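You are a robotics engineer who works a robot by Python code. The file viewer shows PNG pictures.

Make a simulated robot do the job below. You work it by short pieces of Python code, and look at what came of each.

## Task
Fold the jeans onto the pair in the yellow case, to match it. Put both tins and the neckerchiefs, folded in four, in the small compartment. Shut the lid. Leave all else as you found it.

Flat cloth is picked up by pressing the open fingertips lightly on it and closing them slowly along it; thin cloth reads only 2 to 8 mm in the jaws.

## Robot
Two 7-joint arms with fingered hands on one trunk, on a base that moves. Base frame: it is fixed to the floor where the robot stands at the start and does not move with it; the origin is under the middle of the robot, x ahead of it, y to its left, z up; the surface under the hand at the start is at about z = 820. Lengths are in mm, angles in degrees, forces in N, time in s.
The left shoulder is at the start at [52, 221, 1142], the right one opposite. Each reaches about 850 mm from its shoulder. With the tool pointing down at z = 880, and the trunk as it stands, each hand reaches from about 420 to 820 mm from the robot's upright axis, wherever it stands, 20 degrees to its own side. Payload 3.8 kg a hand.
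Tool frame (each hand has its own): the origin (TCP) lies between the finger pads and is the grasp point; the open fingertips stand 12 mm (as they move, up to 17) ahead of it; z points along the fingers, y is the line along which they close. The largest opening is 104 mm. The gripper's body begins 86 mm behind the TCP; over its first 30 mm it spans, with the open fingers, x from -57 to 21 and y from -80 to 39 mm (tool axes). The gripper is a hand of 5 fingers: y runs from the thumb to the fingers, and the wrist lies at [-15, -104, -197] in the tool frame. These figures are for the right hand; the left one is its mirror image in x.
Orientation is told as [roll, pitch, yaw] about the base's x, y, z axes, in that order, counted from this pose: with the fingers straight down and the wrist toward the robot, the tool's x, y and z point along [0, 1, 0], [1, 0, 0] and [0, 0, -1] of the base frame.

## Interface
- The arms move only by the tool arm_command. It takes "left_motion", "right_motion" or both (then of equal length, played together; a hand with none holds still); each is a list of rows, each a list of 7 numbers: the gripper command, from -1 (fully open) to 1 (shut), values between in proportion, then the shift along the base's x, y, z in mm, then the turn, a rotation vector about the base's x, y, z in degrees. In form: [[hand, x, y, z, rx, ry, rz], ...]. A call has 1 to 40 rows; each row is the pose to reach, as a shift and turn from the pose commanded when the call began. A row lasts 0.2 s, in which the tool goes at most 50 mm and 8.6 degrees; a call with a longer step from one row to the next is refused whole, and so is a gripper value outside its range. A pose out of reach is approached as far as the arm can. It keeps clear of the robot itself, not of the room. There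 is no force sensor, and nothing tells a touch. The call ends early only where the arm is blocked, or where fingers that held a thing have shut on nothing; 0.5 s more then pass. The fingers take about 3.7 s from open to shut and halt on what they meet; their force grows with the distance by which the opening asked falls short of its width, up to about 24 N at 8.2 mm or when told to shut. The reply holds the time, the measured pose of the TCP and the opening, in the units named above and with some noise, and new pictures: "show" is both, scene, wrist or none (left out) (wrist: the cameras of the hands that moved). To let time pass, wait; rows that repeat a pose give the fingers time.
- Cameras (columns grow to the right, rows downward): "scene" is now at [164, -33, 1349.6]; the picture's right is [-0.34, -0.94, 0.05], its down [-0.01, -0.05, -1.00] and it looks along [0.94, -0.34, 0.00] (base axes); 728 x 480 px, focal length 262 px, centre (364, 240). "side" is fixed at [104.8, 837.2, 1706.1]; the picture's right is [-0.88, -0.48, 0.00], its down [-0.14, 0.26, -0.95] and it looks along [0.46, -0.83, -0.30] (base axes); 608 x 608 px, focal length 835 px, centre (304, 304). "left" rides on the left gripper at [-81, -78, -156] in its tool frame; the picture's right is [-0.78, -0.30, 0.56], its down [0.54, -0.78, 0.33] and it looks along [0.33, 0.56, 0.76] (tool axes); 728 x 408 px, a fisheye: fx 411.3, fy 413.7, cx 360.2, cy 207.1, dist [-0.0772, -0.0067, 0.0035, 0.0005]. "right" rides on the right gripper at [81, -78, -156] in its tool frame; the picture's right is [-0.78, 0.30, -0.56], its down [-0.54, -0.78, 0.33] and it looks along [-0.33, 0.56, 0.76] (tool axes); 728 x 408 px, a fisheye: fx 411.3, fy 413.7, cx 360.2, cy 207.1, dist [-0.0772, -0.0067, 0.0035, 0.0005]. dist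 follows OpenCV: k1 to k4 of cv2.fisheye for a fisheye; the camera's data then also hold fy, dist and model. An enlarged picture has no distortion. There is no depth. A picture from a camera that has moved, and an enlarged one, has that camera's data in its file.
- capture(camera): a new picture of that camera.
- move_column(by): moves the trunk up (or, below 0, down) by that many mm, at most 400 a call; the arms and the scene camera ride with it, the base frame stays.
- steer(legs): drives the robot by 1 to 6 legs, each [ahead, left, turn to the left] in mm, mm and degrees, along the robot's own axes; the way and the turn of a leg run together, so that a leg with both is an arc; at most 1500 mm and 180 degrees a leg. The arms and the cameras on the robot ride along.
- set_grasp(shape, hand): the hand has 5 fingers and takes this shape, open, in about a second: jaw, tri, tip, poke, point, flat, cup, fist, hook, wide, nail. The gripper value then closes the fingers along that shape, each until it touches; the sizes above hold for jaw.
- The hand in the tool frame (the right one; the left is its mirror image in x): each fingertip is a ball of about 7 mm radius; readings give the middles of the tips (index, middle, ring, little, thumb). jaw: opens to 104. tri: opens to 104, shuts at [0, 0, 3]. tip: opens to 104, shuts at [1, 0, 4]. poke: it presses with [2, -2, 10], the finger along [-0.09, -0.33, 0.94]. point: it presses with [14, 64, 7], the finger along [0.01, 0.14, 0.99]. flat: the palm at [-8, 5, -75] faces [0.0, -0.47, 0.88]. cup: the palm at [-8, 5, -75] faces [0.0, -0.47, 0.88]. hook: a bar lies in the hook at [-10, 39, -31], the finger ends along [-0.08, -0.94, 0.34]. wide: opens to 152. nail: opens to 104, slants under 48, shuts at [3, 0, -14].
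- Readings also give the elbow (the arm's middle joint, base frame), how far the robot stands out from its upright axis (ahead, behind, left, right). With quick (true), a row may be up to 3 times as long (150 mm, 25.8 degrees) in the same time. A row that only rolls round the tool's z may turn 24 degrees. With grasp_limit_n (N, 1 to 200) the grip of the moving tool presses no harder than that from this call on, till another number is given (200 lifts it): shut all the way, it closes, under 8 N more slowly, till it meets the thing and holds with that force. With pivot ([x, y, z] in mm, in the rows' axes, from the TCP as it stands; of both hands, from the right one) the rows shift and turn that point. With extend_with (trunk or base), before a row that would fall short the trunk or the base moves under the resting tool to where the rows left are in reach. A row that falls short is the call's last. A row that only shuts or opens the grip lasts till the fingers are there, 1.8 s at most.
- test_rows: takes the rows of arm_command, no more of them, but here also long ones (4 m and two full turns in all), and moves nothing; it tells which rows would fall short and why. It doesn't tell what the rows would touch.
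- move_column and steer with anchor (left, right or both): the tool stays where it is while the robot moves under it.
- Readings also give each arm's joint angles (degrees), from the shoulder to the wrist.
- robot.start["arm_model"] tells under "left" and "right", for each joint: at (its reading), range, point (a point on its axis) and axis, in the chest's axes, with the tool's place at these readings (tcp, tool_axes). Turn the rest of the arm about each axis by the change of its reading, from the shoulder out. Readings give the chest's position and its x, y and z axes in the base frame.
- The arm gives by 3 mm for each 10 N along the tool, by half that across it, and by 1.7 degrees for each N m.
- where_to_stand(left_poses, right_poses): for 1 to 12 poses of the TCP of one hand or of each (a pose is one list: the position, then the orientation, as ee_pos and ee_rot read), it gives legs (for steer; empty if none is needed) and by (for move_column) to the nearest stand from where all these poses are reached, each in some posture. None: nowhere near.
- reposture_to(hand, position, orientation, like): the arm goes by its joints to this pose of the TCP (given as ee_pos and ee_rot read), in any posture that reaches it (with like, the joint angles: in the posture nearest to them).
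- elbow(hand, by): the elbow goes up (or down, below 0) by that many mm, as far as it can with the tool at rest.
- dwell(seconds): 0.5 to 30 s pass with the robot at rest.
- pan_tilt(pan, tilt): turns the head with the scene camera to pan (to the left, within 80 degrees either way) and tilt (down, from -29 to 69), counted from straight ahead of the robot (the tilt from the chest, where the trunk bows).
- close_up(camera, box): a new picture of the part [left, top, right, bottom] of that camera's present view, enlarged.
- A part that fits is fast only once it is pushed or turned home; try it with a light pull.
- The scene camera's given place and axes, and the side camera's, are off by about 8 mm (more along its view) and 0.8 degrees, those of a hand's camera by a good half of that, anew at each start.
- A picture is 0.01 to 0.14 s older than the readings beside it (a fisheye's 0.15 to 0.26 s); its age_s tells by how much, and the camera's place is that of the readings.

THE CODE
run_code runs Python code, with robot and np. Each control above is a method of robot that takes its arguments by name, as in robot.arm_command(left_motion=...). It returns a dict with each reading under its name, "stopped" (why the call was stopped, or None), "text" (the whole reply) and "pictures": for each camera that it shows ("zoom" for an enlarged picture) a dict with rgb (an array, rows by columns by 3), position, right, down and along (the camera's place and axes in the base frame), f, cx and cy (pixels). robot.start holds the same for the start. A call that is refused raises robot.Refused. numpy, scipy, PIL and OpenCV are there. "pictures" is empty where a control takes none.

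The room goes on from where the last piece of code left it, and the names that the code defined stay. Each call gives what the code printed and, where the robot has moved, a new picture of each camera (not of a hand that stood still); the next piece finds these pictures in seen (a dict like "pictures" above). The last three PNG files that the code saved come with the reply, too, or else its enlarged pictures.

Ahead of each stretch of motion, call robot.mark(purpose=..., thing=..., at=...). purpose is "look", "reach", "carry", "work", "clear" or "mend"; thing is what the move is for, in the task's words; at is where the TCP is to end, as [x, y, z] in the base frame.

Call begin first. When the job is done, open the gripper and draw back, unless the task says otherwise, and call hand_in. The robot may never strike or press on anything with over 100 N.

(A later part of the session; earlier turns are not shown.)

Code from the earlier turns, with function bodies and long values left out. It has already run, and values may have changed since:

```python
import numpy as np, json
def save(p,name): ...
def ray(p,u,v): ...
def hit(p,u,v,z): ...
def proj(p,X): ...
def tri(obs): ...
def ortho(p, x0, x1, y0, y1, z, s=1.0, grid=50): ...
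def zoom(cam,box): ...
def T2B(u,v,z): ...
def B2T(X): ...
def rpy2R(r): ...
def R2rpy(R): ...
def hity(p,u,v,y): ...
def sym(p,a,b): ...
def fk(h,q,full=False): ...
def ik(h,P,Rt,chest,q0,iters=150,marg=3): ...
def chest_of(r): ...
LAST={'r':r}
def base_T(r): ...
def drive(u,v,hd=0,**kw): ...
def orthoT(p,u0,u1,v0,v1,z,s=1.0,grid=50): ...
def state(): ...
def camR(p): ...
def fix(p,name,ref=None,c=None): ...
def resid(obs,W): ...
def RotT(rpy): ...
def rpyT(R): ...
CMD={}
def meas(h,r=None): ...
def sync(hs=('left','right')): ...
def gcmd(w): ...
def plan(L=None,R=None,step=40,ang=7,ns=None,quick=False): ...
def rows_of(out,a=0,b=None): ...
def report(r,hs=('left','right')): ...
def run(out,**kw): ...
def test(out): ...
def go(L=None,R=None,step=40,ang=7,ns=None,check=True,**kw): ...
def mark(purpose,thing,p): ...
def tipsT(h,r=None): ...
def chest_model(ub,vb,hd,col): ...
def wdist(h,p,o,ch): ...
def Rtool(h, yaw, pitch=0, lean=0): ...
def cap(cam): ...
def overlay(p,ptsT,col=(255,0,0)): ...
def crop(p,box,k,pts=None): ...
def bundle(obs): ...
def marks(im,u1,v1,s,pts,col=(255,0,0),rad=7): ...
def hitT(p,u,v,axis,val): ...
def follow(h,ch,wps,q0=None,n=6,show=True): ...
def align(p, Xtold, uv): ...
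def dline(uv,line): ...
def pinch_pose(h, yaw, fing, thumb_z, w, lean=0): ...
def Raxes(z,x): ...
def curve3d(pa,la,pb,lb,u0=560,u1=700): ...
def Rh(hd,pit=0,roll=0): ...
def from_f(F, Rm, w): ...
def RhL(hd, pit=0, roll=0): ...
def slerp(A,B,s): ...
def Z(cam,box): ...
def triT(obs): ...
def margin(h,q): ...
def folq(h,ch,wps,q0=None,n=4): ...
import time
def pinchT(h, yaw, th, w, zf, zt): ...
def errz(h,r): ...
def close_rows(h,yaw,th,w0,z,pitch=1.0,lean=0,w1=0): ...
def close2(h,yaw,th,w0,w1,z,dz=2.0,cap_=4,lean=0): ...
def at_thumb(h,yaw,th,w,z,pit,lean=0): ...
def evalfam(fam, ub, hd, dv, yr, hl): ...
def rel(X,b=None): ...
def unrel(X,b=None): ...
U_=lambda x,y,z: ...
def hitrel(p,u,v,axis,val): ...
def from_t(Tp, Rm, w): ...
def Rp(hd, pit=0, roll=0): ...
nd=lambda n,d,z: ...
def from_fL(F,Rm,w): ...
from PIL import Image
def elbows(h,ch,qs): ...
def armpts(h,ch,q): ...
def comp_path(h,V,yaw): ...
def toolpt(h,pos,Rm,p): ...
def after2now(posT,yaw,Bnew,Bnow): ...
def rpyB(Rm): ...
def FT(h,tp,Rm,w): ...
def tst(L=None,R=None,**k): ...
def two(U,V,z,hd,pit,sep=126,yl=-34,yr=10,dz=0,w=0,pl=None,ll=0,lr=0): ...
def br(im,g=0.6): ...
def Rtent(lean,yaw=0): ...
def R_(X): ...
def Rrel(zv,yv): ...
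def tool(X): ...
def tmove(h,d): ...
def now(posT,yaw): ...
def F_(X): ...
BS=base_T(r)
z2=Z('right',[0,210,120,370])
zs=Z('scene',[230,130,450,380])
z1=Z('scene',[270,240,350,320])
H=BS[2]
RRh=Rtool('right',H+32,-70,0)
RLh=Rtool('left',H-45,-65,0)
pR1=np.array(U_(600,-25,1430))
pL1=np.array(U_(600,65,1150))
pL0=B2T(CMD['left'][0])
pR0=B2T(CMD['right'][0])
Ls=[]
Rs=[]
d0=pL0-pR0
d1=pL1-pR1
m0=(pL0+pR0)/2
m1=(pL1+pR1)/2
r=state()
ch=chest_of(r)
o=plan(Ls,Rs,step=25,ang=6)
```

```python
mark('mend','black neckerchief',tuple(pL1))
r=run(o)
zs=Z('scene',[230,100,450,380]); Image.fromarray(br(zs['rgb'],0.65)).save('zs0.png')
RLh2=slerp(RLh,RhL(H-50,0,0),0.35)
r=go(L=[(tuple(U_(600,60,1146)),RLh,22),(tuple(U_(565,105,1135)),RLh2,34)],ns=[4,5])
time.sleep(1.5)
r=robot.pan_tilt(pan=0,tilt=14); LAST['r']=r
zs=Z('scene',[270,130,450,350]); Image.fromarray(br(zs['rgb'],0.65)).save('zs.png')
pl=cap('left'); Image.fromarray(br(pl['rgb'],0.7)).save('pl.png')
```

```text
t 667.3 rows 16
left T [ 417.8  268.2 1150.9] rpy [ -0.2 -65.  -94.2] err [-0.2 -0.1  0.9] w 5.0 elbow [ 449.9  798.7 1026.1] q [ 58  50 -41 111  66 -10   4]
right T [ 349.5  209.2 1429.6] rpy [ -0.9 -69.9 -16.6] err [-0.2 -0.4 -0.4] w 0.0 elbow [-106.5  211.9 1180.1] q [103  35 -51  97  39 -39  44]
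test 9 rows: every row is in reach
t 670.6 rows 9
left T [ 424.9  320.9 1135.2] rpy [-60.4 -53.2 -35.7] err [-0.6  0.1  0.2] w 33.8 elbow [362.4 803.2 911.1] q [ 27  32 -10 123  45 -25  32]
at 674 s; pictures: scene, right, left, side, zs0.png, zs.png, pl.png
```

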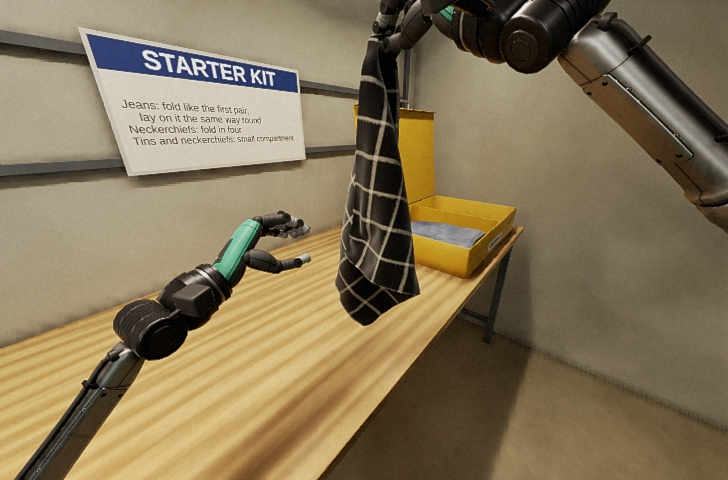

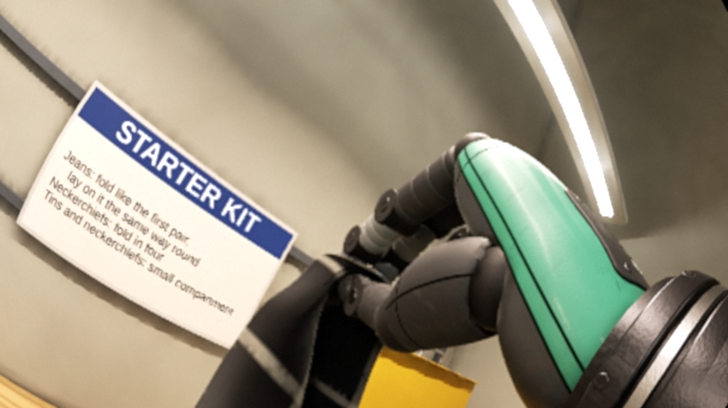

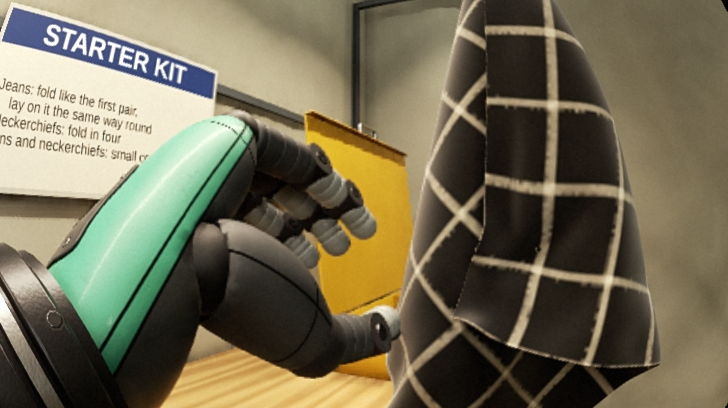

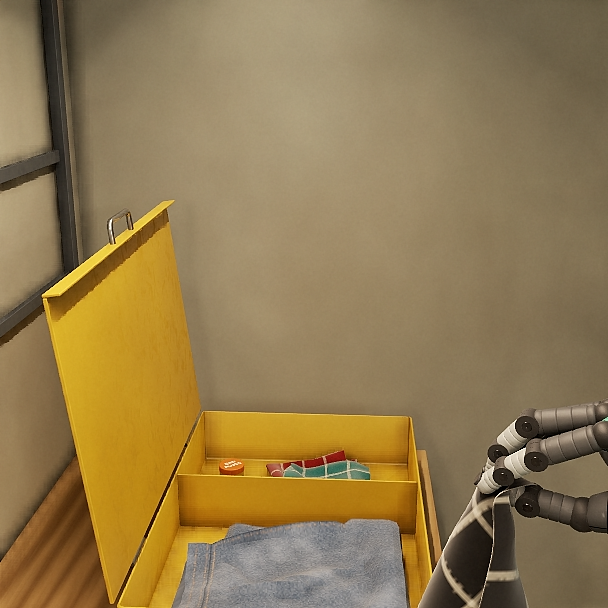

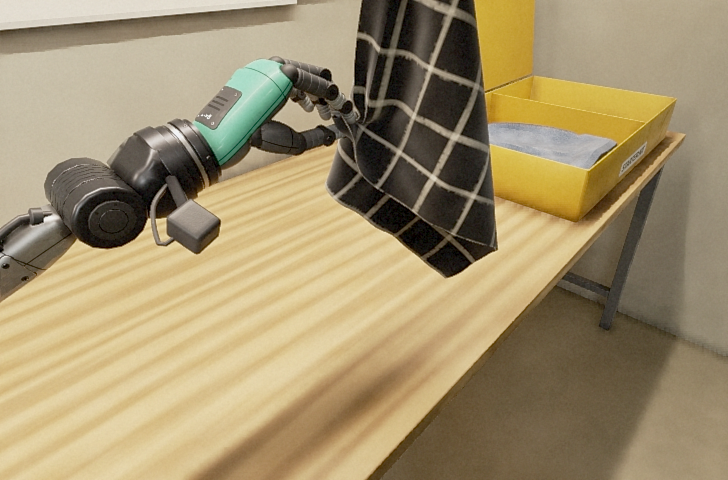

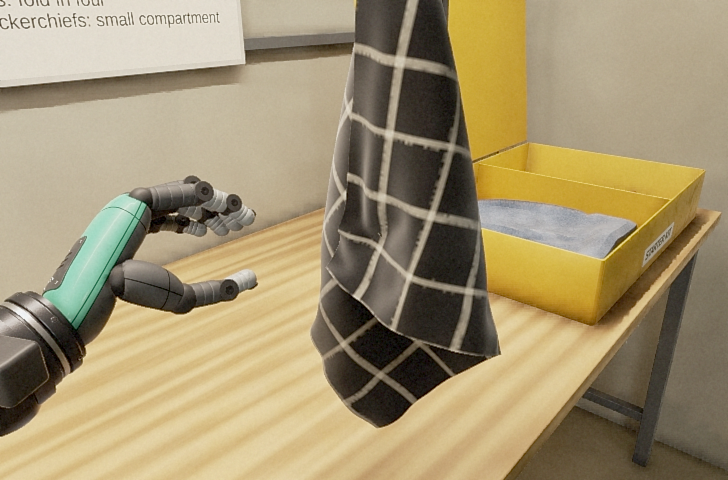

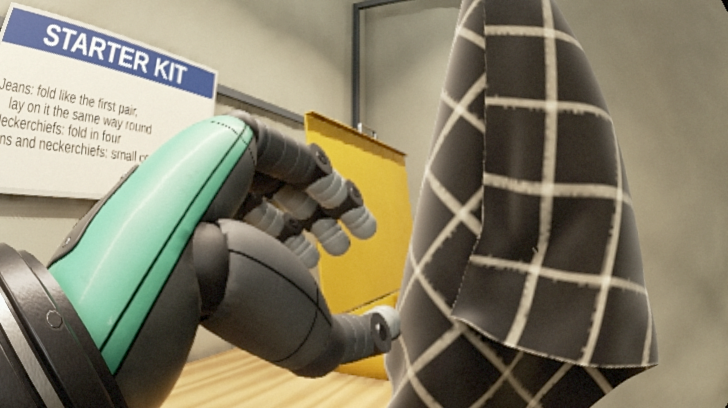

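```python
zl=Z('left',[390,150,680,408]); Image.fromarray(br(zl['rgb'],0.6)).save('zl.png')
zs=Z('scene',[325,205,430,305]); Image.fromarray(br(zs['rgb'],0.6)).save('zs.png')
zd=Z('side',[400,460,560,608]); Image.fromarray(br(zd['rgb'],0.7)).save('zd.png')
```

```text
at 676 s; pictures: zl.png, zs.png, zd.png
```

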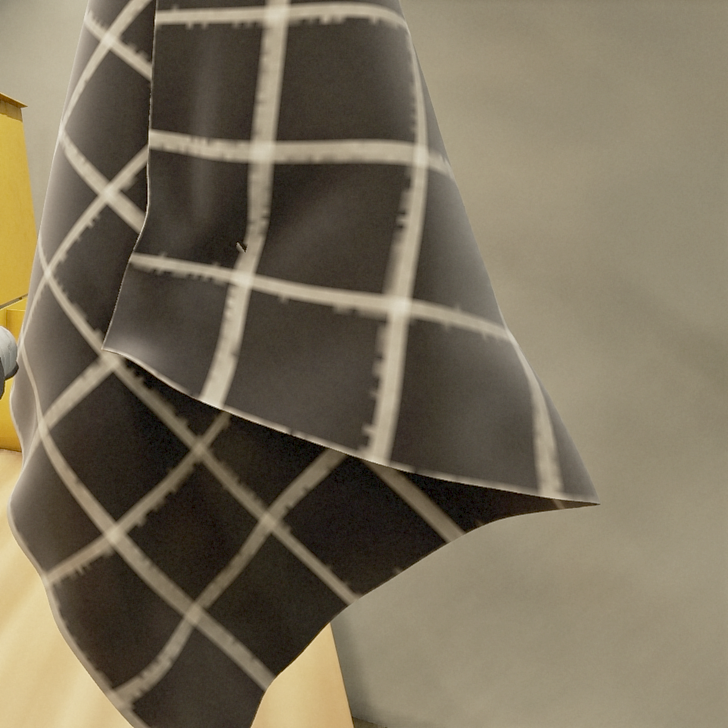

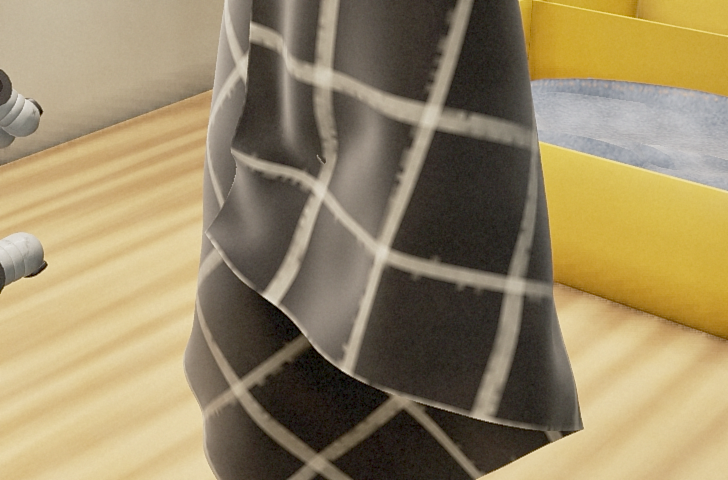

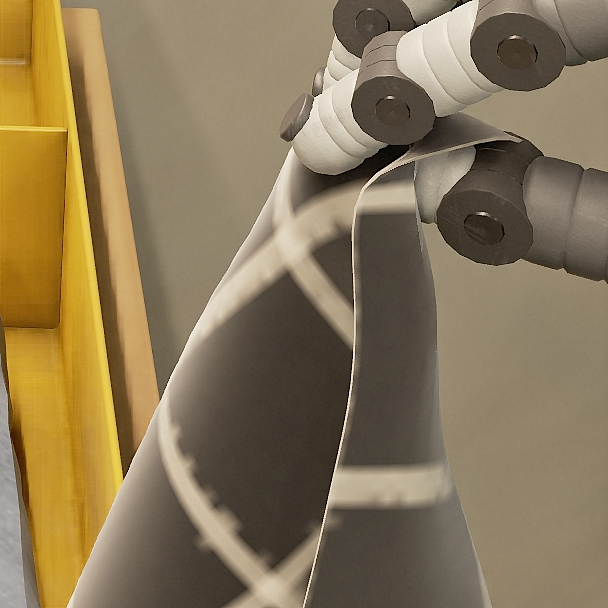

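```python
pts={}
for n,a,b in [('tip',(104,349),(206,233)),('e1 L1',(131,259),(232,153)),('e1 L2',(149,140),(250,33)),('e2 L1',(211,403),(272,301)),('x11',(244,277),(322,187)),('x12',(399,306),(382,256)),('x21',(261,151),(324,75)),('e2 L2',(378,461),(347,372)),('far fold',(599,503),(583,429)),('body a',(201,450),(237,388)),('body b',(270,521),(318,464)),('body c',(112,358),(219,252))]:
    X,e=triT([(zl,*a),(zs,*b)]); pts[n]=R_(X); print(n,R_(X),e)
print(R_(B2T(zl['position'])),R_(B2T(zs['position'])))
print(np.round(rel(tipsT('left'),BS),1))
pl=cap('left'); p=cap('scene')
zl2=Z('left',[300,150,430,370]); 
print(triT([(pl,387,322),(zs,25,252)]))
```

```text
tip [ 601.7   35.5 1100.2] [0.5 0.5]
e1 L1 [ 599.    24.4 1135.4] [0. 0.]
e1 L2 [ 597.1   16.7 1183.3] [0.2 0.2]
e2 L1 [ 572.     9.4 1086.1] [0.3 0.3]
x11 [ 576.3   -9.4 1130.4] [0.6 0.6]
x12 [ 531.2  -28.4 1125.4] [0. 0.]
x21 [ 566.4   -9.7 1177. ] [0.1 0.1]
e2 L2 [ 530.9  -17.2 1079.9] [0.8 0.8]
far fold [ 522.7  -98.7 1061.5] [0.9 0.9]
body a [ 553.2   23.5 1069.8] [7.9 7.9]
body b [ 554.7   -6.4 1039. ] [11. 11.]
body c [ 601.1   31.2 1094.5] [1.7 1.7]
[ 387.8  154.9 1154.9] [ 156.3   -0.1 1312.9]
[[ 578.3  101.3 1156.4]
 [ 588.   112.  1147.5]
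 [ 594.8  126.6 1139.6]
 [ 597.4  144.  1138.1]
 [ 552.4   98.9 1114.2]]
(array([ 414. ,  320.9, 1113.8]), array([0.8, 0.8]))
at 676 s; pictures: 1197_zoom.png
```

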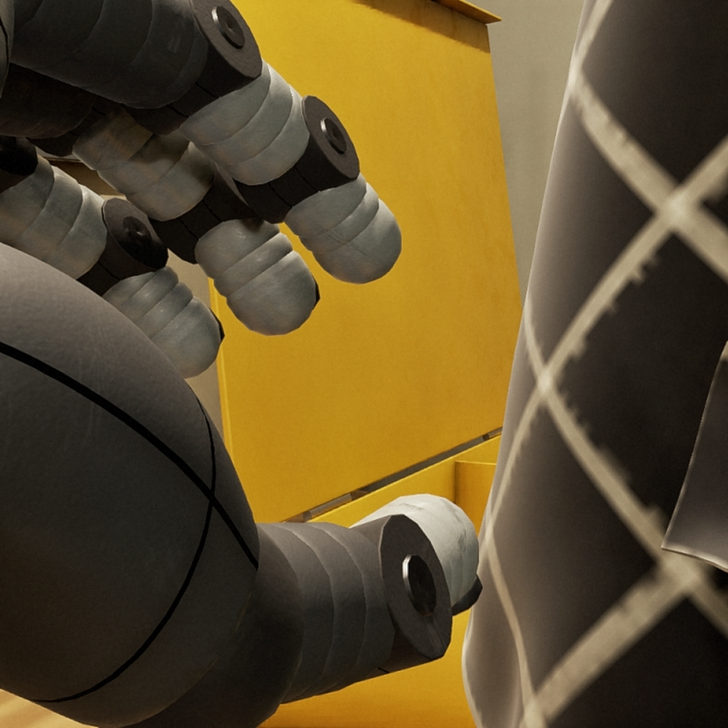

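```python
La=[(201,450),(270,521),(112,358),(113,538),(198,612),(42,432),(108,190),(47,272),(350,452),(63,133),(106,42),(48,580)]
Sa=[(237,388),(318,464),(219,252),(402,402),(200,292),(208,150),(243,65),(205,412),(214,113),(480,476)]
for b in Sa:
    res=[(triT([(zl,*a),(zs,*b)]),a) for a in La]
    res=sorted(res,key=lambda t:t[0][1][0])[:2]
    print(b,[(a,tuple(R_(X)),round(e[0],1)) for (X,e),a in res])
```

```text
(237, 388) [((113, 538), (np.float64(613.3), np.float64(25.7), np.float64(1020.7)), np.float64(1.3)), ((350, 452), (np.float64(505.8), np.float64(19.8), np.float64(1093.1)), np.float64(2.1))]
(318, 464) [((198, 612), (np.float64(604.3), np.float64(-8.5), np.float64(989.6)), np.float64(0.1)), ((270, 521), (np.float64(554.7), np.float64(-6.4), np.float64(1039.0)), np.float64(11.0))]
(219, 252) [((112, 358), (np.float64(601.1), np.float64(31.2), np.float64(1094.5)), np.float64(1.7)), ((42, 432), (np.float64(671.0), np.float64(34.5), np.float64(1050.0)), np.float64(7.3))]
(402, 402) [((270, 521), (np.float64(602.0), np.float64(-43.4), np.float64(1022.4)), np.float64(0.2)), ((48, 580), (np.float64(900.5), np.float64(-72.4), np.float64(822.8)), np.float64(3.9))]
(200, 292) [((42, 432), (np.float64(645.4), np.float64(42.8), np.float64(1051.8)), np.float64(0.6)), ((112, 358), (np.float64(580.7), np.float64(39.3), np.float64(1094.2)), np.float64(7.9))]
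(208, 150) [((47, 272), (np.float64(643.9), np.float64(38.6), np.float64(1122.6)), np.float64(3.9)), ((108, 190), (np.float64(580.4), np.float64(37.6), np.float64(1153.9)), np.float64(10.7))]
(243, 65) [((108, 190), (np.float64(622.3), np.float64(20.8), np.float64(1163.4)), np.float64(0.6)), ((47, 272), (np.float64(700.6), np.float64(20.5), np.float64(1128.4)), np.float64(9.6))]
(205, 412) [((270, 521), (np.float64(520.8), np.float64(31.7), np.float64(1072.2)), np.float64(0.5)), ((48, 580), (np.float64(641.6), np.float64(42.3), np.float64(989.9)), np.float64(1.4))]
(214, 113) [((47, 272), (np.float64(662.3), np.float64(34.2), np.float64(1126.2)), np.float64(2.5)), ((108, 190), (np.float64(594.7), np.float64(33.2), np.float64(1158.3)), np.float64(5.6))]
(480, 476) [((198, 612), (np.float64(723.3), np.float64(-98.8), np.float64(897.0)), np.float64(1.2)), ((270, 521), (np.float64(627.3), np.float64(-78.2), np.float64(987.3)), np.float64(17.1))]
at 676 s; pictures: none, as the robot has not moved
```

```python
RRh2=Rtool('right',H+74,-80,0); RLg=RhL(H-68,0,0)
Lq=[(tuple(U_(580,135,1128)),RLg,30)]; Rq=[(tuple(U_(612,-25,1430)),RRh2,0)]
r=state(); ch=chest_of(r)
print(folq('left',ch,[Lq[0][:2],(tuple(U_(570,0,1122)),RLg)],r['left_joint angles']))
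o=plan(Lq,Rq,step=20,ang=4.5)
if test(o):
    mark('reach','black neckerchief',tuple(U_(570,0,1122)))
    r=run(o); time.sleep(1.5)
    zs=Z('scene',[310,200,430,310]); Image.fromarray(br(zs['rgb'],0.6)).save('zs.png')
    zl=Z('left',[300,120,600,408]); Image.fromarray(br(zl['rgb'],0.6)).save('zl.png')
```

```text
(np.float64(0.01246731138501656), 23.085101945868217, [array([ 28,  15,   3, 120,  50, -53,  71]), array([ 28,   1, -14, 121,  23, -51,  80])])
test 14 rows: every row is in reach
t 678.9 rows 14
left T [ 457.8  328.7 1128.1] rpy [-90.    0.  -27.4] err [-0.3 -0.2  0.1] w 30.4 elbow [321.9 749.2 885.9] q [ 28  16   2 120  50 -52  72]
right T [ 356.6  199.8 1429.9] rpy [  0.3 -80.1  24.2] err [-0.9 -0.7 -0.1] w 0.0 elbow [ -31.7  232.3 1137.9] q [ 93  18 -28  63 129 -46 -50]
at 679 s; pictures: scene, right, left, side, zs.png, zl.png
```

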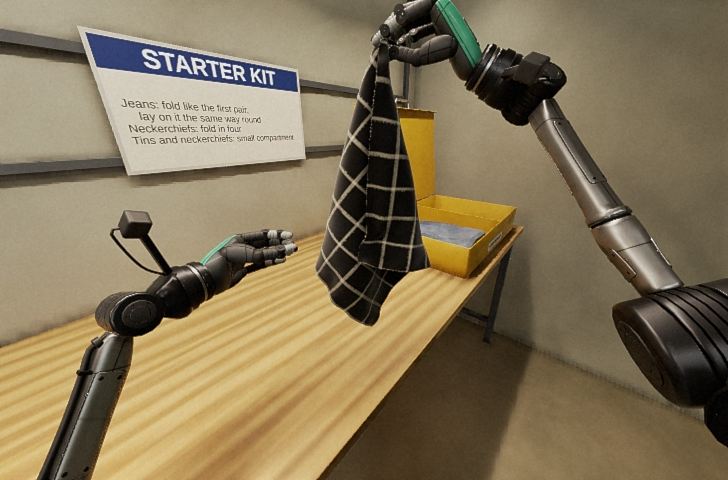

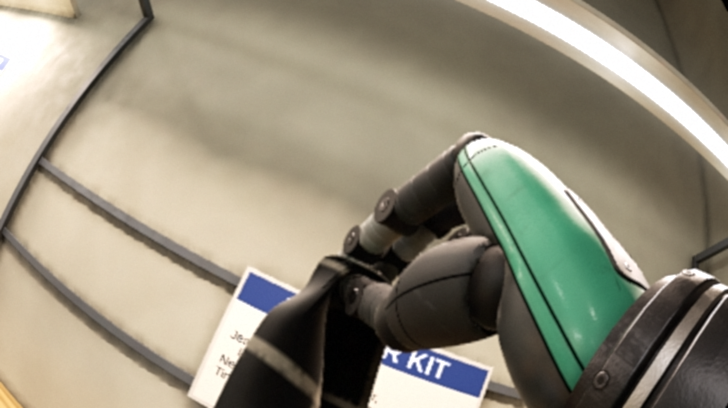

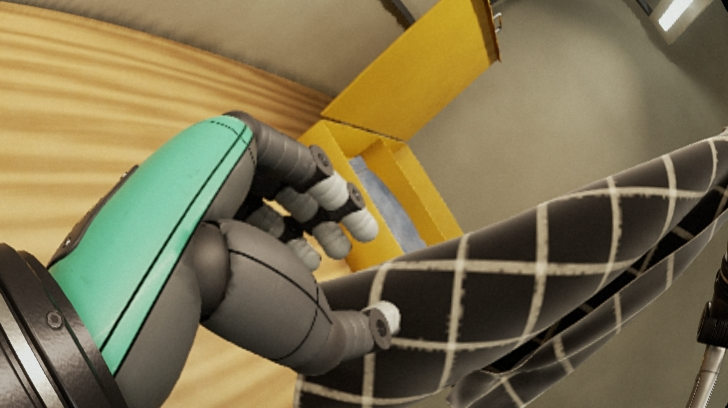

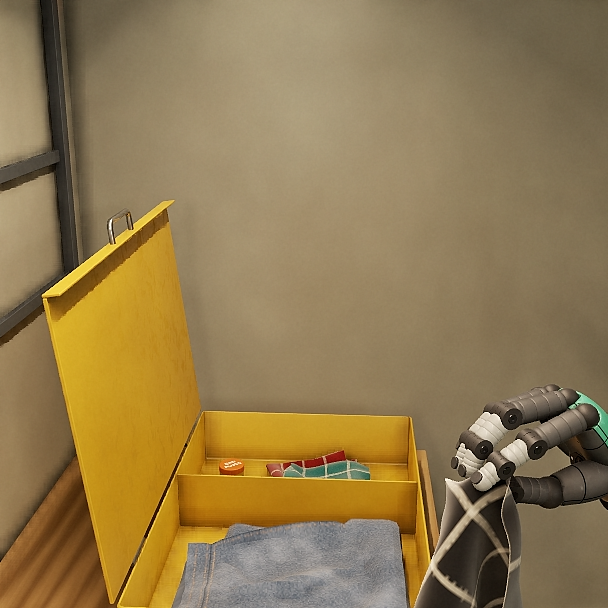

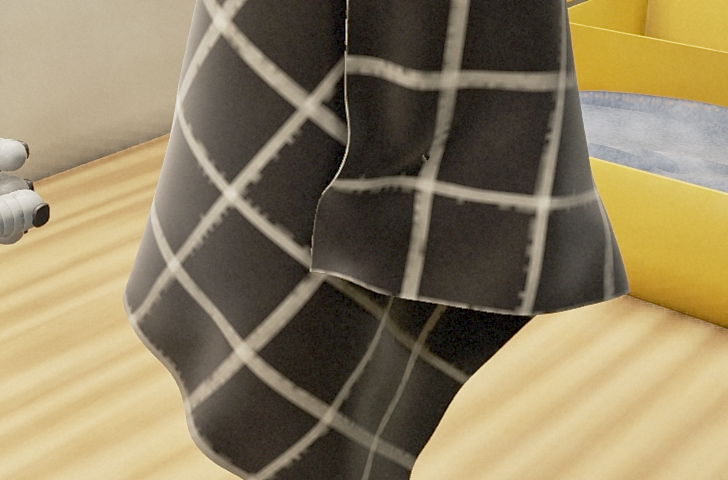

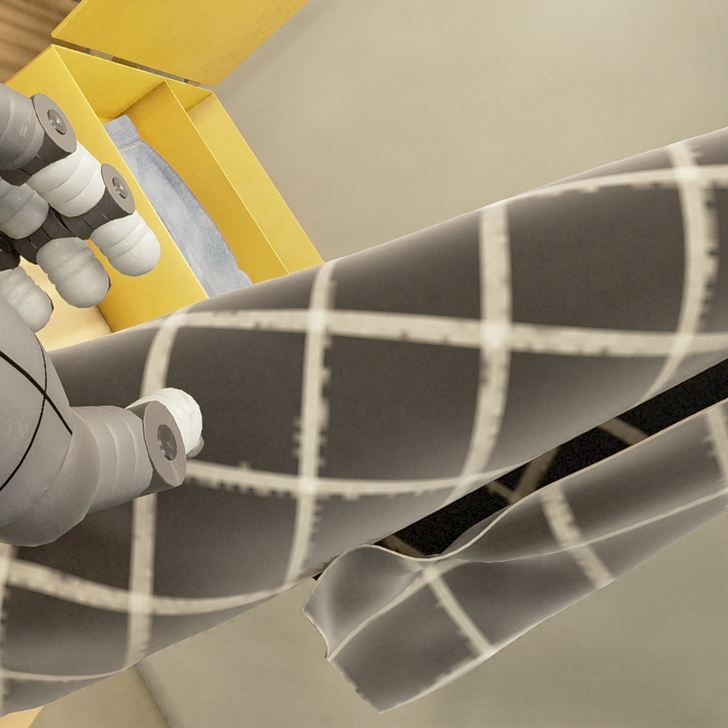

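```python
for n,a,b in [('tip',(302,612),(311,271)),('e1 L1',(366,546),(333,184)),('e1 L2',(551,487),(347,66)),('e2 L1',(329,660),(410,298)),('x11',(430,571),(426,186)),('x12',(486,650),(543,204)),('x21',(570,540),(451,79)),('e2 L2',(380,712),(528,314))]:
    X,e=triT([(zl,*a),(zs,*b)]); pts[n]=R_(X); print(n,R_(X),e)
La=[(316,322),(495,335),(690,180),(310,486),(465,485),(140,603),(172,320),(295,580),(495,207),(690,345),(150,465)]
Sa=[(232,195),(310,106),(222,20),(178,105),(172,264),(243,353),(318,272),(347,66),(330,419)]
for b in Sa:
    res=[(triT([(zl,*a),(zs,*b)]),a) for a in La]
    res=sorted(res,key=lambda t:t[0][1][0])[:2]
    print(b,[(a,[float(x) for x in R_(X)],round(float(e[0]),1)) for (X,e),a in res])
print(np.round(rel(tipsT('left'),BS),1)); print('thumb',R_(triT([(zl,172,418),(zs,18,212)])[0]),'index',R_(triT([(zl,135,250),(zs,12,157)])[0]))
r=robot.elbow(hand='left',by=100); LAST['r']=r; report(r)
```

```text
tip [ 567.3   10.2 1097.7] [0.9 0.9]
e1 L1 [ 584.6    1.4 1124.9] [4.2 4.2]
e1 L2 [ 580.6   -4.7 1180.7] [0. 0.]
e2 L1 [ 569.1  -30.1 1084.5] [0.6 0.6]
x11 [ 587.2  -37.1 1127.2] [0. 0.]
x12 [ 576.1  -83.4 1123.6] [0.2 0.2]
x21 [ 583.6  -45.5 1173.9] [0.4 0.4]
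e2 L2 [ 566.8  -78.5 1078.1] [0.5 0.5]
(232, 195) [((310, 486), [584.4, 42.3, 1124.5], 0.4), ((172, 320), [673.1, 50.8, 1087.6], 1.3)]
(310, 106) [((316, 322), [671.1, 11.9, 1133.4], 0.3), ((465, 485), [584.1, 9.9, 1161.7], 1.5)]
(222, 20) [((495, 335), [600.8, 44.7, 1193.4], 0.4), ((690, 345), [567.3, 44.8, 1216.7], 14.0)]
(178, 105) [((316, 322), [618.3, 66.9, 1151.5], 0.7), ((465, 485), [556.4, 58.0, 1171.5], 2.0)]
(172, 264) [((150, 465), [596.2, 70.8, 1086.5], 1.0), ((295, 580), [547.2, 61.7, 1117.2], 4.2)]
(243, 353) [((140, 603), [574.6, 39.8, 1055.4], 0.7), ((150, 465), [615.5, 40.5, 1049.5], 15.7)]
(318, 272) [((295, 580), [578.5, 7.2, 1094.2], 1.5), ((150, 465), [649.6, 10.0, 1048.9], 6.0)]
(347, 66) [((316, 322), [690.9, -5.8, 1137.0], 9.2), ((465, 485), [594.8, -4.8, 1166.4], 9.4)]
(330, 419) [((140, 603), [595.2, 1.1, 1018.0], 8.0), ((150, 465), [641.9, 0.7, 1011.0], 28.7)]
[[ 601.8  139.3 1133.5]
 [ 601.9  139.4 1117.4]
 [ 601.   142.6 1100.5]
 [ 599.5  154.6 1086. ]
 [ 560.3  123.3 1127.7]]
thumb [ 560.   122.8 1129.1] index [ 604.8  136.4 1133.4]
left T [ 458.2  328.5 1127.6] rpy [-90.    0.  -27.4] err [ 0.1 -0.4 -0.4] w 31.0 elbow [418.7 853.2 986.1] q [ 34  52 -19 120  46 -26 106]
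right T [ 357.   200.2 1429.9] rpy [  0.4 -80.   24. ] err [-0.5 -0.3 -0.1] w 0.0 elbow [ -32.7  232.7 1137.9] q [ 92  18 -28  63 129 -46 -50]
at 681 s; pictures: scene, side
```

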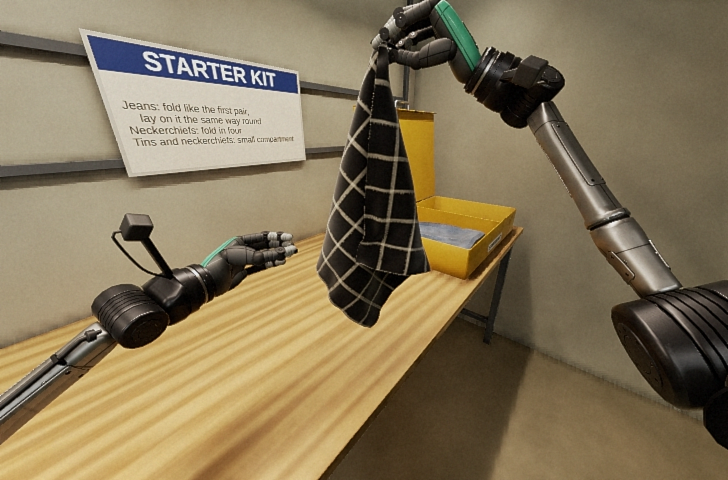

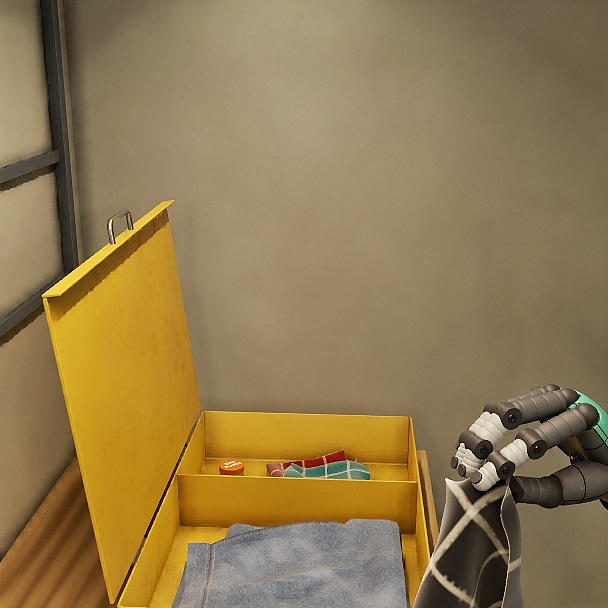

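```python
zs=Z('scene',[315,130,425,280]); Image.fromarray(br(zs['rgb'],0.55)).save('zs.png')
zl=Z('left',[420,130,728,408]); Image.fromarray(br(zl['rgb'],0.55)).save('zl.png')
```

```text
at 681 s; pictures: zs.png, zl.png
```

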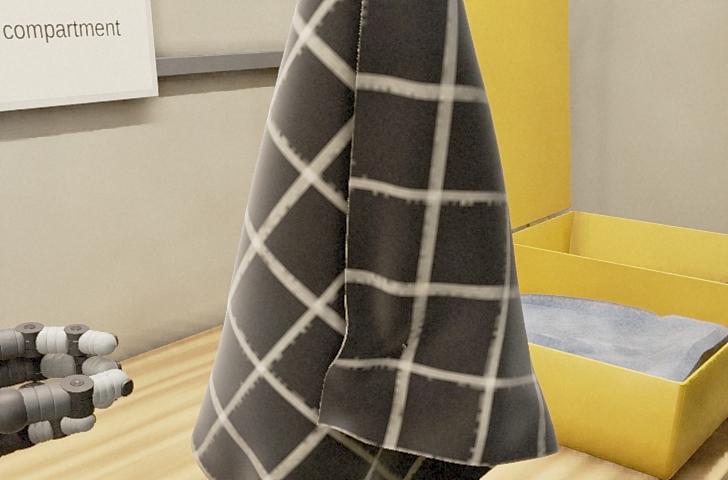

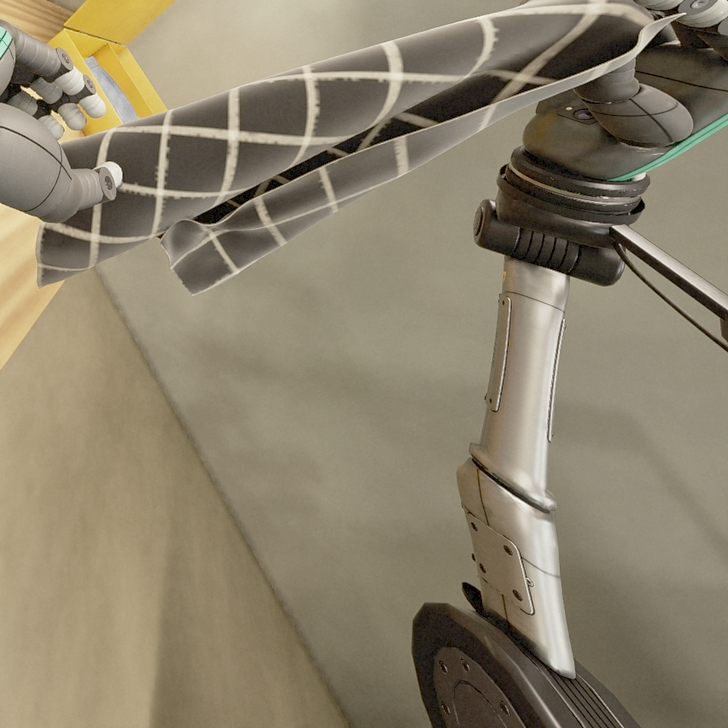

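```python
E={}
for n,a,b in [('tip',(162,241),(318,425)),('L1',(192,219),(333,363)),('L2',(256,198),(346,275)),('L3',(322,168),(351,183)),('L4',(399,138),(356,81)),('x11',(213,232),(408,367)),('x21',(266,220),(422,289)),('x31',(328,190),(435,195)),('roll1',(160,192),(260,367)),('roll2',(232,138),(255,243)),('roll3',(308,142),(307,175)),('roll4',(228,190),(319,307)),('roll5',(394,77),(297,25))]:
    X,e=triT([(zl,*a),(zs,*b)]); E[n]=R_(X); print(n,R_(X),e)
C=R_(B2T(zl['position'])); print(C)
for n,(u,v),(u2,v2) in [('L2',(256,198),(250,184)),('L3',(322,168),(316,153)),('L4',(399,138),(390,117))]:
    def ray(u,v):
        d=np.array(zl['along'])+np.array(zl['right'])*(u-zl['cx'])/zl['f']+np.array(zl['down'])*(v-zl['cy'])/zl['f']; return d/np.linalg.norm(d)
    D=np.linalg.norm(E[n]-C); X=B2T(np.array(zl['position'])+ray(u2,v2)*D); print(n,R_(X)-E[n])
print(np.round(rel(tipsT('left'),BS),1)); print(rel(B2T(np.array(state()['right_ee_pos'])),BS))
```

```text
tip [ 570.7   14.  1099.8] [0.9 0.9]
L1 [ 583.     5.8 1129.4] [1.4 1.4]
L2 [ 582.    -1.8 1181.1] [0.9 0.9]
L3 [ 584.2   -4.4 1230.7] [0.3 0.3]
L4 [ 583.7   -7.  1280.3] [0.2 0.2]
x11 [ 586.8  -36.4 1128. ] [1.3 1.3]
x21 [ 582.8  -42.3 1174.1] [0.3 0.3]
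x31 [ 588.4  -47.5 1225.7] [2.6 2.6]
roll1 [ 589.6   47.  1124.8] [0.9 0.9]
roll2 [ 603.5   47.8 1192.6] [1.3 1.3]
roll3 [ 593.2   18.2 1232.8] [0.1 0.1]
roll4 [ 587.5   13.1 1164.3] [1.9 1.9]
roll5 [ 608.6   21.2 1302.7] [2.7 2.7]
[ 450.   241.5 1204.5]
L2 [9.  5.1 0.9]
L3 [9.1 5.6 3.3]
L4 [11.5  8.1  4.7]
[[ 602.2  139.5 1133. ]
 [ 602.3  139.5 1116.9]
 [ 601.4  142.8 1100. ]
 [ 599.9  154.8 1085.5]
 [ 560.7  123.5 1127.2]]
[[ 611.9  -25.6 1429.9]]
at 681 s; pictures: none, as the robot has not moved
```

```python
RLz=RhL(H-57,0,0)
Lq=[(tuple(U_(556,85,1230)),slerp(RLg,RLz,0.6),24),(tuple(U_(549,28,1322)),RLz,22)]
r=state(); ch=chest_of(r)
a=folq('left',ch,[x[:2] for x in Lq]+[(tuple(U_(575,-35,1322)),RLz),(tuple(U_(570,-25,1122)),RLz)],r['left_joint angles']); print(a,[armpts('left',ch,q)[3] for q in a[2]])
r=go(L=Lq,step=30,ang=6)
zs=Z('scene',[300,30,440,200]); Image.fromarray(br(zs['rgb'],0.55)).save('zs.png')
zl=Z('left',[260,110,600,408]); Image.fromarray(br(zl['rgb'],0.55)).save('zl.png')
```

```text
(np.float64(0.051381305426459974), 16.312024323786247, [array([ 50,  38, -21, 128,  30, -55, 119]), array([ 72,  25, -30, 122,  23, -75, 124]), array([ 77,  15, -37, 112,  15, -73, 127]), array([ 47,  26, -44, 122,  -8, -54, 138])]) [array([425.3, 764.7, 983.4]), array([ 428.5,  666.8, 1044.6]), array([ 403.4,  616.9, 1059.5]), array([383.7, 718.1, 943.2])]
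test 8 rows: every row is in reach
t 682.9 rows 8
left T [ 356.   281.9 1321.8] rpy [-90.1  -0.1 -16.3] err [-0.7 -1.  -0.2] w 23.6 elbow [ 427.6  663.6 1045. ] q [ 72  24 -30 122  22 -75 125]
at 683 s; pictures: scene, left, side, zs.png, zl.png
```

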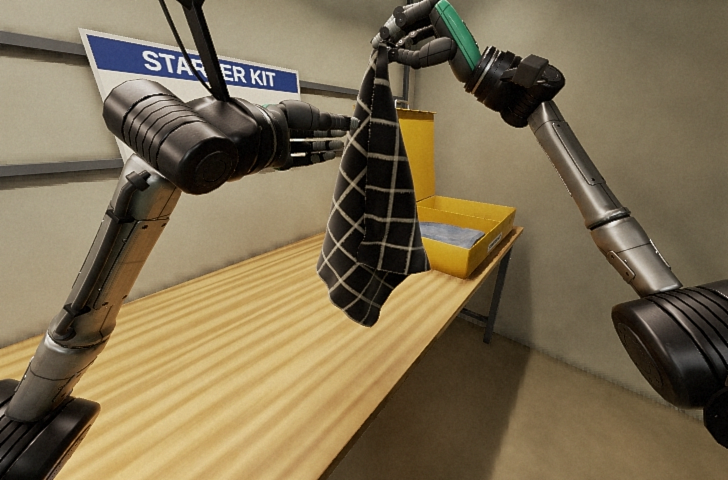

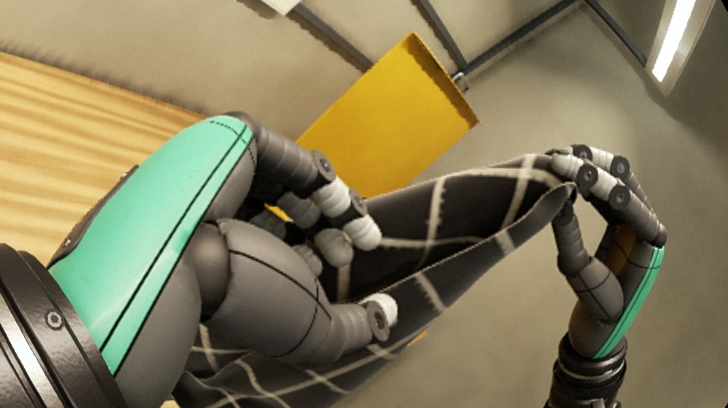

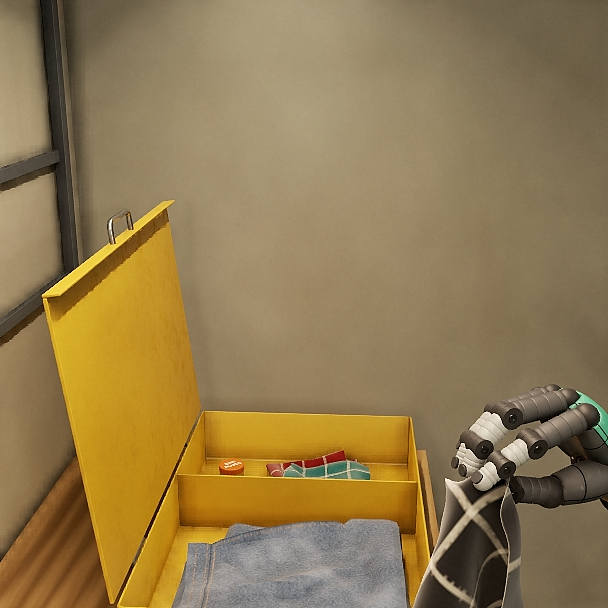

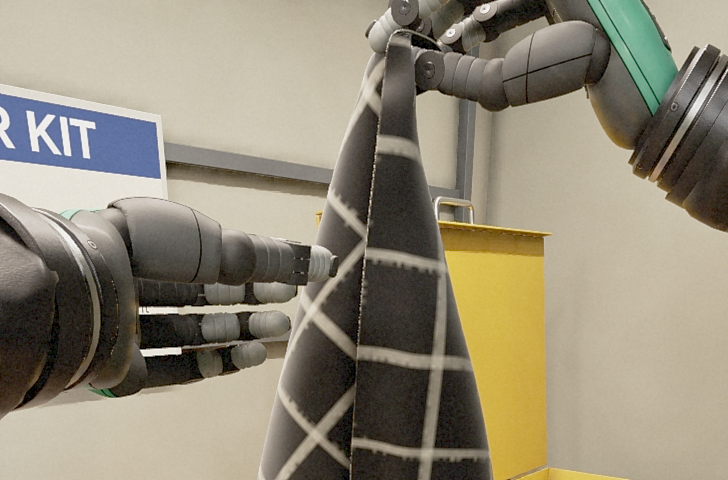

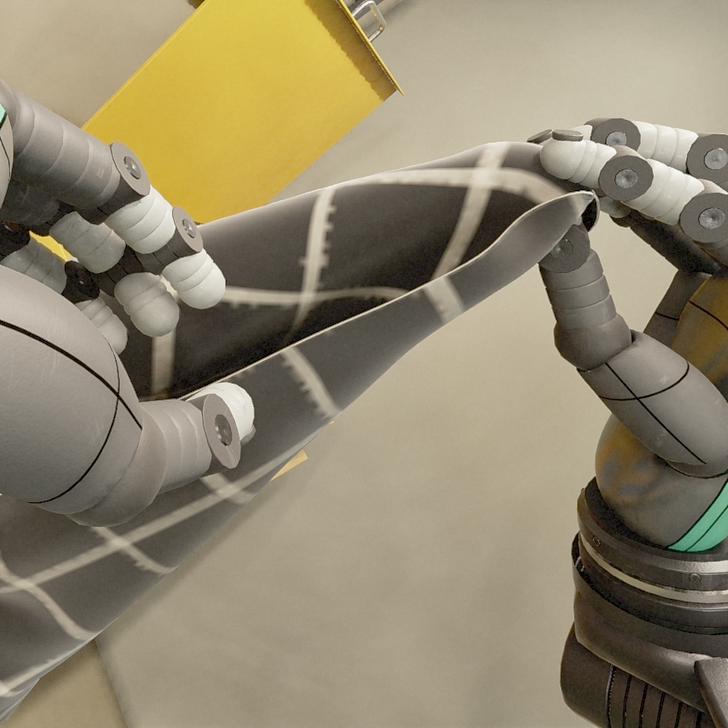

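```python
pos,Rm=CMD['left']
for n,a,b in [('L6',(432,283),(378,142)),('L5',(287,349),(365,253)),('x51',(333,415),(440,266)),('x41',(235,496),(437,362)),('x31',(125,545),(428,456)),('roll a',(323,190),(330,195)),('roll b',(305,298),(363,238)),('roll c',(165,300),(310,310)),('thumb',(226,412),(322,262)),('index',(200,285),(283,290)),('middle',(152,312),(272,324))]:
    X,e=triT([(zl,*a),(zs,*b)]); print(n,R_(X),e,tool(X))
print(state()['left_fingertips'])
for n in ('L4','L3','L2','L1','tip','x11','roll3','roll4','roll5'): print(n,tool(U_(*E[n])))
```

```text
Traceback (most recent call last):
  File "code299", line 3, in <module>
    X,e=triT([(zl,*a),(zs,*b)]); print(n,R_(X),e,tool(X))
        ~~~~^^^^^^^^^^^^^^^^^^^
  File "code122", line 3, in triT
    X,e=tri(obs); return B2T(X).round(1),np.round(e,1)
        ~~~^^^^^
  File "code2", line 30, in tri
    d=ray(p,u,v);M=np.eye(3)-np.outer(d,d);A+=M;b+=M@np.array(p['position'])
TypeError: ray() takes 2 positional arguments but 3 were given
at 683 s; pictures: none, as the robot has not moved
```

```python
def ray(p,u,v):
    if p.get('model')=='fisheye':
        x=(u-p['cx'])/p['f']; y=(v-p['cy'])/p['fy']; td=np.hypot(x,y); k=p['dist']; th=td
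        for _ in range(20): th=td/(1+k[0]*th**2+k[1]*th**4+k[2]*th**6+k[3]*th**8)
        s=np.sin(th)/max(td,1e-9); c_=np.array([x*s,y*s,np.cos(th)])
    else:
        c_=np.array([(u-p['cx'])/p['f'],(v-p['cy'])/p['f'],1.0])
    d=np.array(p['right'])*c_[0]+np.array(p['down'])*c_[1]+np.array(p['along'])*c_[2]
    return d/np.linalg.norm(d)
pl=cap('left'); print(proj(pl,np.array(pl['position'])+300*ray(pl,600,50)),proj(zs,np.array(zs['position'])+300*ray(zs,600,50)))
pos,Rm=CMD['left']
for n,a,b in [('L6',(432,283),(378,142)),('L5',(287,349),(365,253)),('x51',(333,415),(440,266)),('x41',(235,496),(437,362)),('x31',(125,545),(428,456)),('roll a',(323,190),(330,195)),('roll b',(305,298),(363,238)),('roll c',(165,300),(310,310)),('thumb',(226,412),(322,262)),('index',(200,285),(283,290)),('middle',(152,312),(272,324))]:
    X,e=triT([(zl,*a),(zs,*b)]); print(n,R_(X),e,tool(X))
print(state()['left_fingertips'])
for n in ('L4','L3','L2','L1','tip','x11','roll3','roll4','roll5'): print(n,tool(U_(*E[n])))
```

```text
[[600.  50.]] [[600.  50.]]
L6 [ 583.7  -16.7 1378.9] [1.4 1.4] [-56.9   4.7  56.4]
L5 [ 582.4  -10.4 1328.8] [1.2 1.2] [-6.8  7.1 50.4]
x51 [ 592.   -50.9 1322. ] [1.9 1.9] [ 0.  -6.9 89.6]
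x41 [ 578.9  -50.8 1275.2] [0.1 0.1] [ 46.8 -17.9  82.4]
x31 [ 578.7  -47.8 1223.4] [0. 0.] [ 98.6 -16.4  79.7]
roll a [ 633.6    8.2 1361.2] [0.8 0.8] [-39.2  60.2  62.7]
roll b [ 604.9  -10.1 1337.5] [0.6 0.6] [-15.5  26.1  62.4]
roll c [ 599.6   20.2 1300.4] [1.6 1.6] [21.6 38.2 34.1]
thumb [ 536.4   11.5 1322.7] [1.9 1.9] [ -0.7 -19.5   7. ]
index [ 582.9   29.4 1315.9] [5.1 5.1] [ 6.1 29.2 17.3]
middle [ 576.3   34.4 1299.8] [6.2 6.2] [22.2 26.4  9.5]
[[-6.2, 17.6, 4.4], [11.3, 18.3, 4.4], [28.3, 19.3, -0.4], [41.7, 20.7, -11.6], [0.1, -19.3, 3.1]]
L4 [41.7 10.  48.3]
L3 [91.3 11.9 46.3]
L2 [140.9  11.4  43. ]
L1 [192.6  16.4  37.1]
tip [222.2  10.6  23.6]
x11 [194.   -3.4  74.6]
roll3 [89.2 31.7 32.3]
roll4 [157.7  24.2  33.5]
roll5 [19.3 46.3 38.2]
at 683 s; pictures: none, as the robot has not moved
```

```python
mark('reach','black neckerchief',tmove('left',(200,-2,54)))
Lq=[(tmove('left',d),RLz,w) for d,w in [((0,0,44),23),((0,-10,70),22)]]
Lq2=[(tmove('left',d),RLz,w) for d,w in [((90,-3,67),16),((150,-1,63),15),((192,0,57),15)]]
r=go(L=Lq,ns=[3,3])
zs=Z('scene',[300,30,440,200]); Image.fromarray(br(zs['rgb'],0.55)).save('zs.png')
```

```text
test 6 rows: every row is in reach
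t 684.6 rows 6
left T [ 327.3  218.2 1322.1] rpy [-90.2  -0.1 -16.4] err [-0.  -0.3  0.1] w 23.6 elbow [ 403.8  617.3 1058.9] q [ 77  15 -37 111  14 -72 127]
at 685 s; pictures: scene, left, side, zs.png
```

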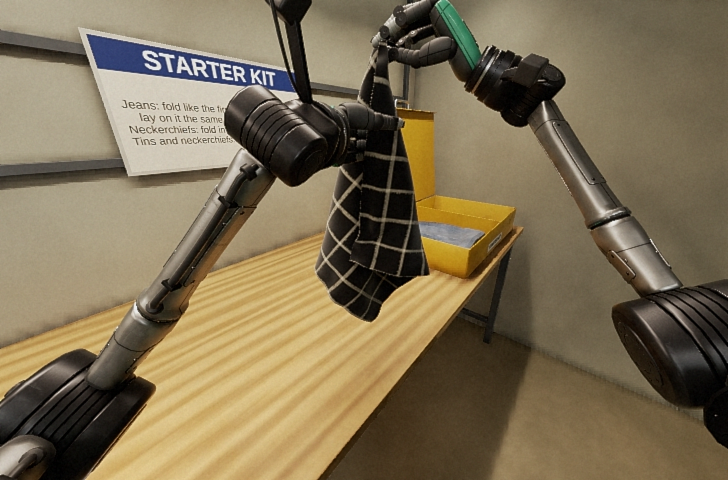

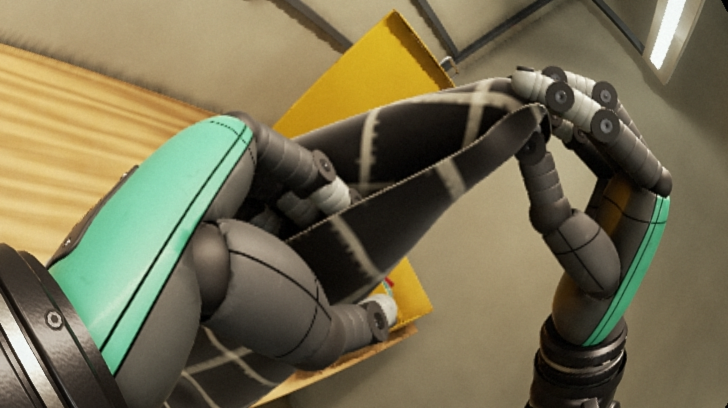

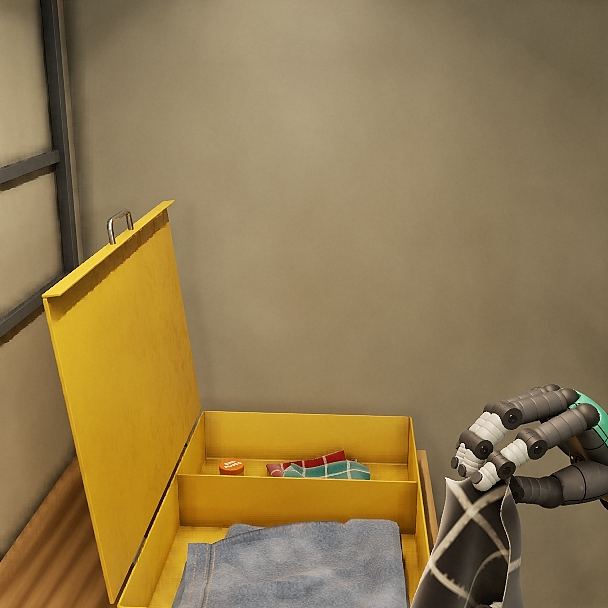

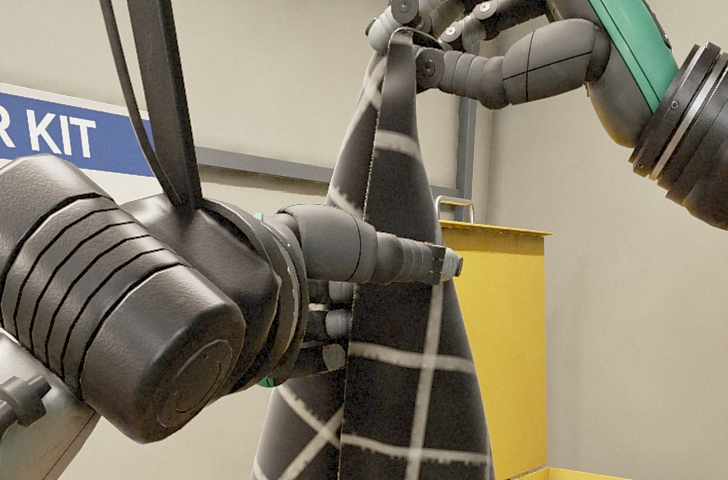

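```python
r=go(L=Lq2,step=18)
zs=Z('scene',[320,190,450,310]); Image.fromarray(br(zs['rgb'],0.55)).save('zs.png')
zl=Z('left',[230,130,500,408]); Image.fromarray(br(zl['rgb'],0.55)).save('zl.png')
print(r['left_fingertips'])
```

```text
test 13 rows: every row is in reach
t 691.0 rows 13
left T [ 340.5  228.1 1130.1] rpy [-90.3  -0.1 -16.3] err [-0.1 -0.1  0.1] w 14.9 elbow [385.3 714.9 945.1] q [ 48  26 -43 120  -6 -53 136]
[[-6.3, 13.9, 4.0], [11.6, 14.4, 3.1], [27.6, 15.0, 0.4], [41.6, 16.6, -11.8], [0.4, -14.9, 3.4]]
at 692 s; pictures: scene, left, side, zs.png, zl.png
```

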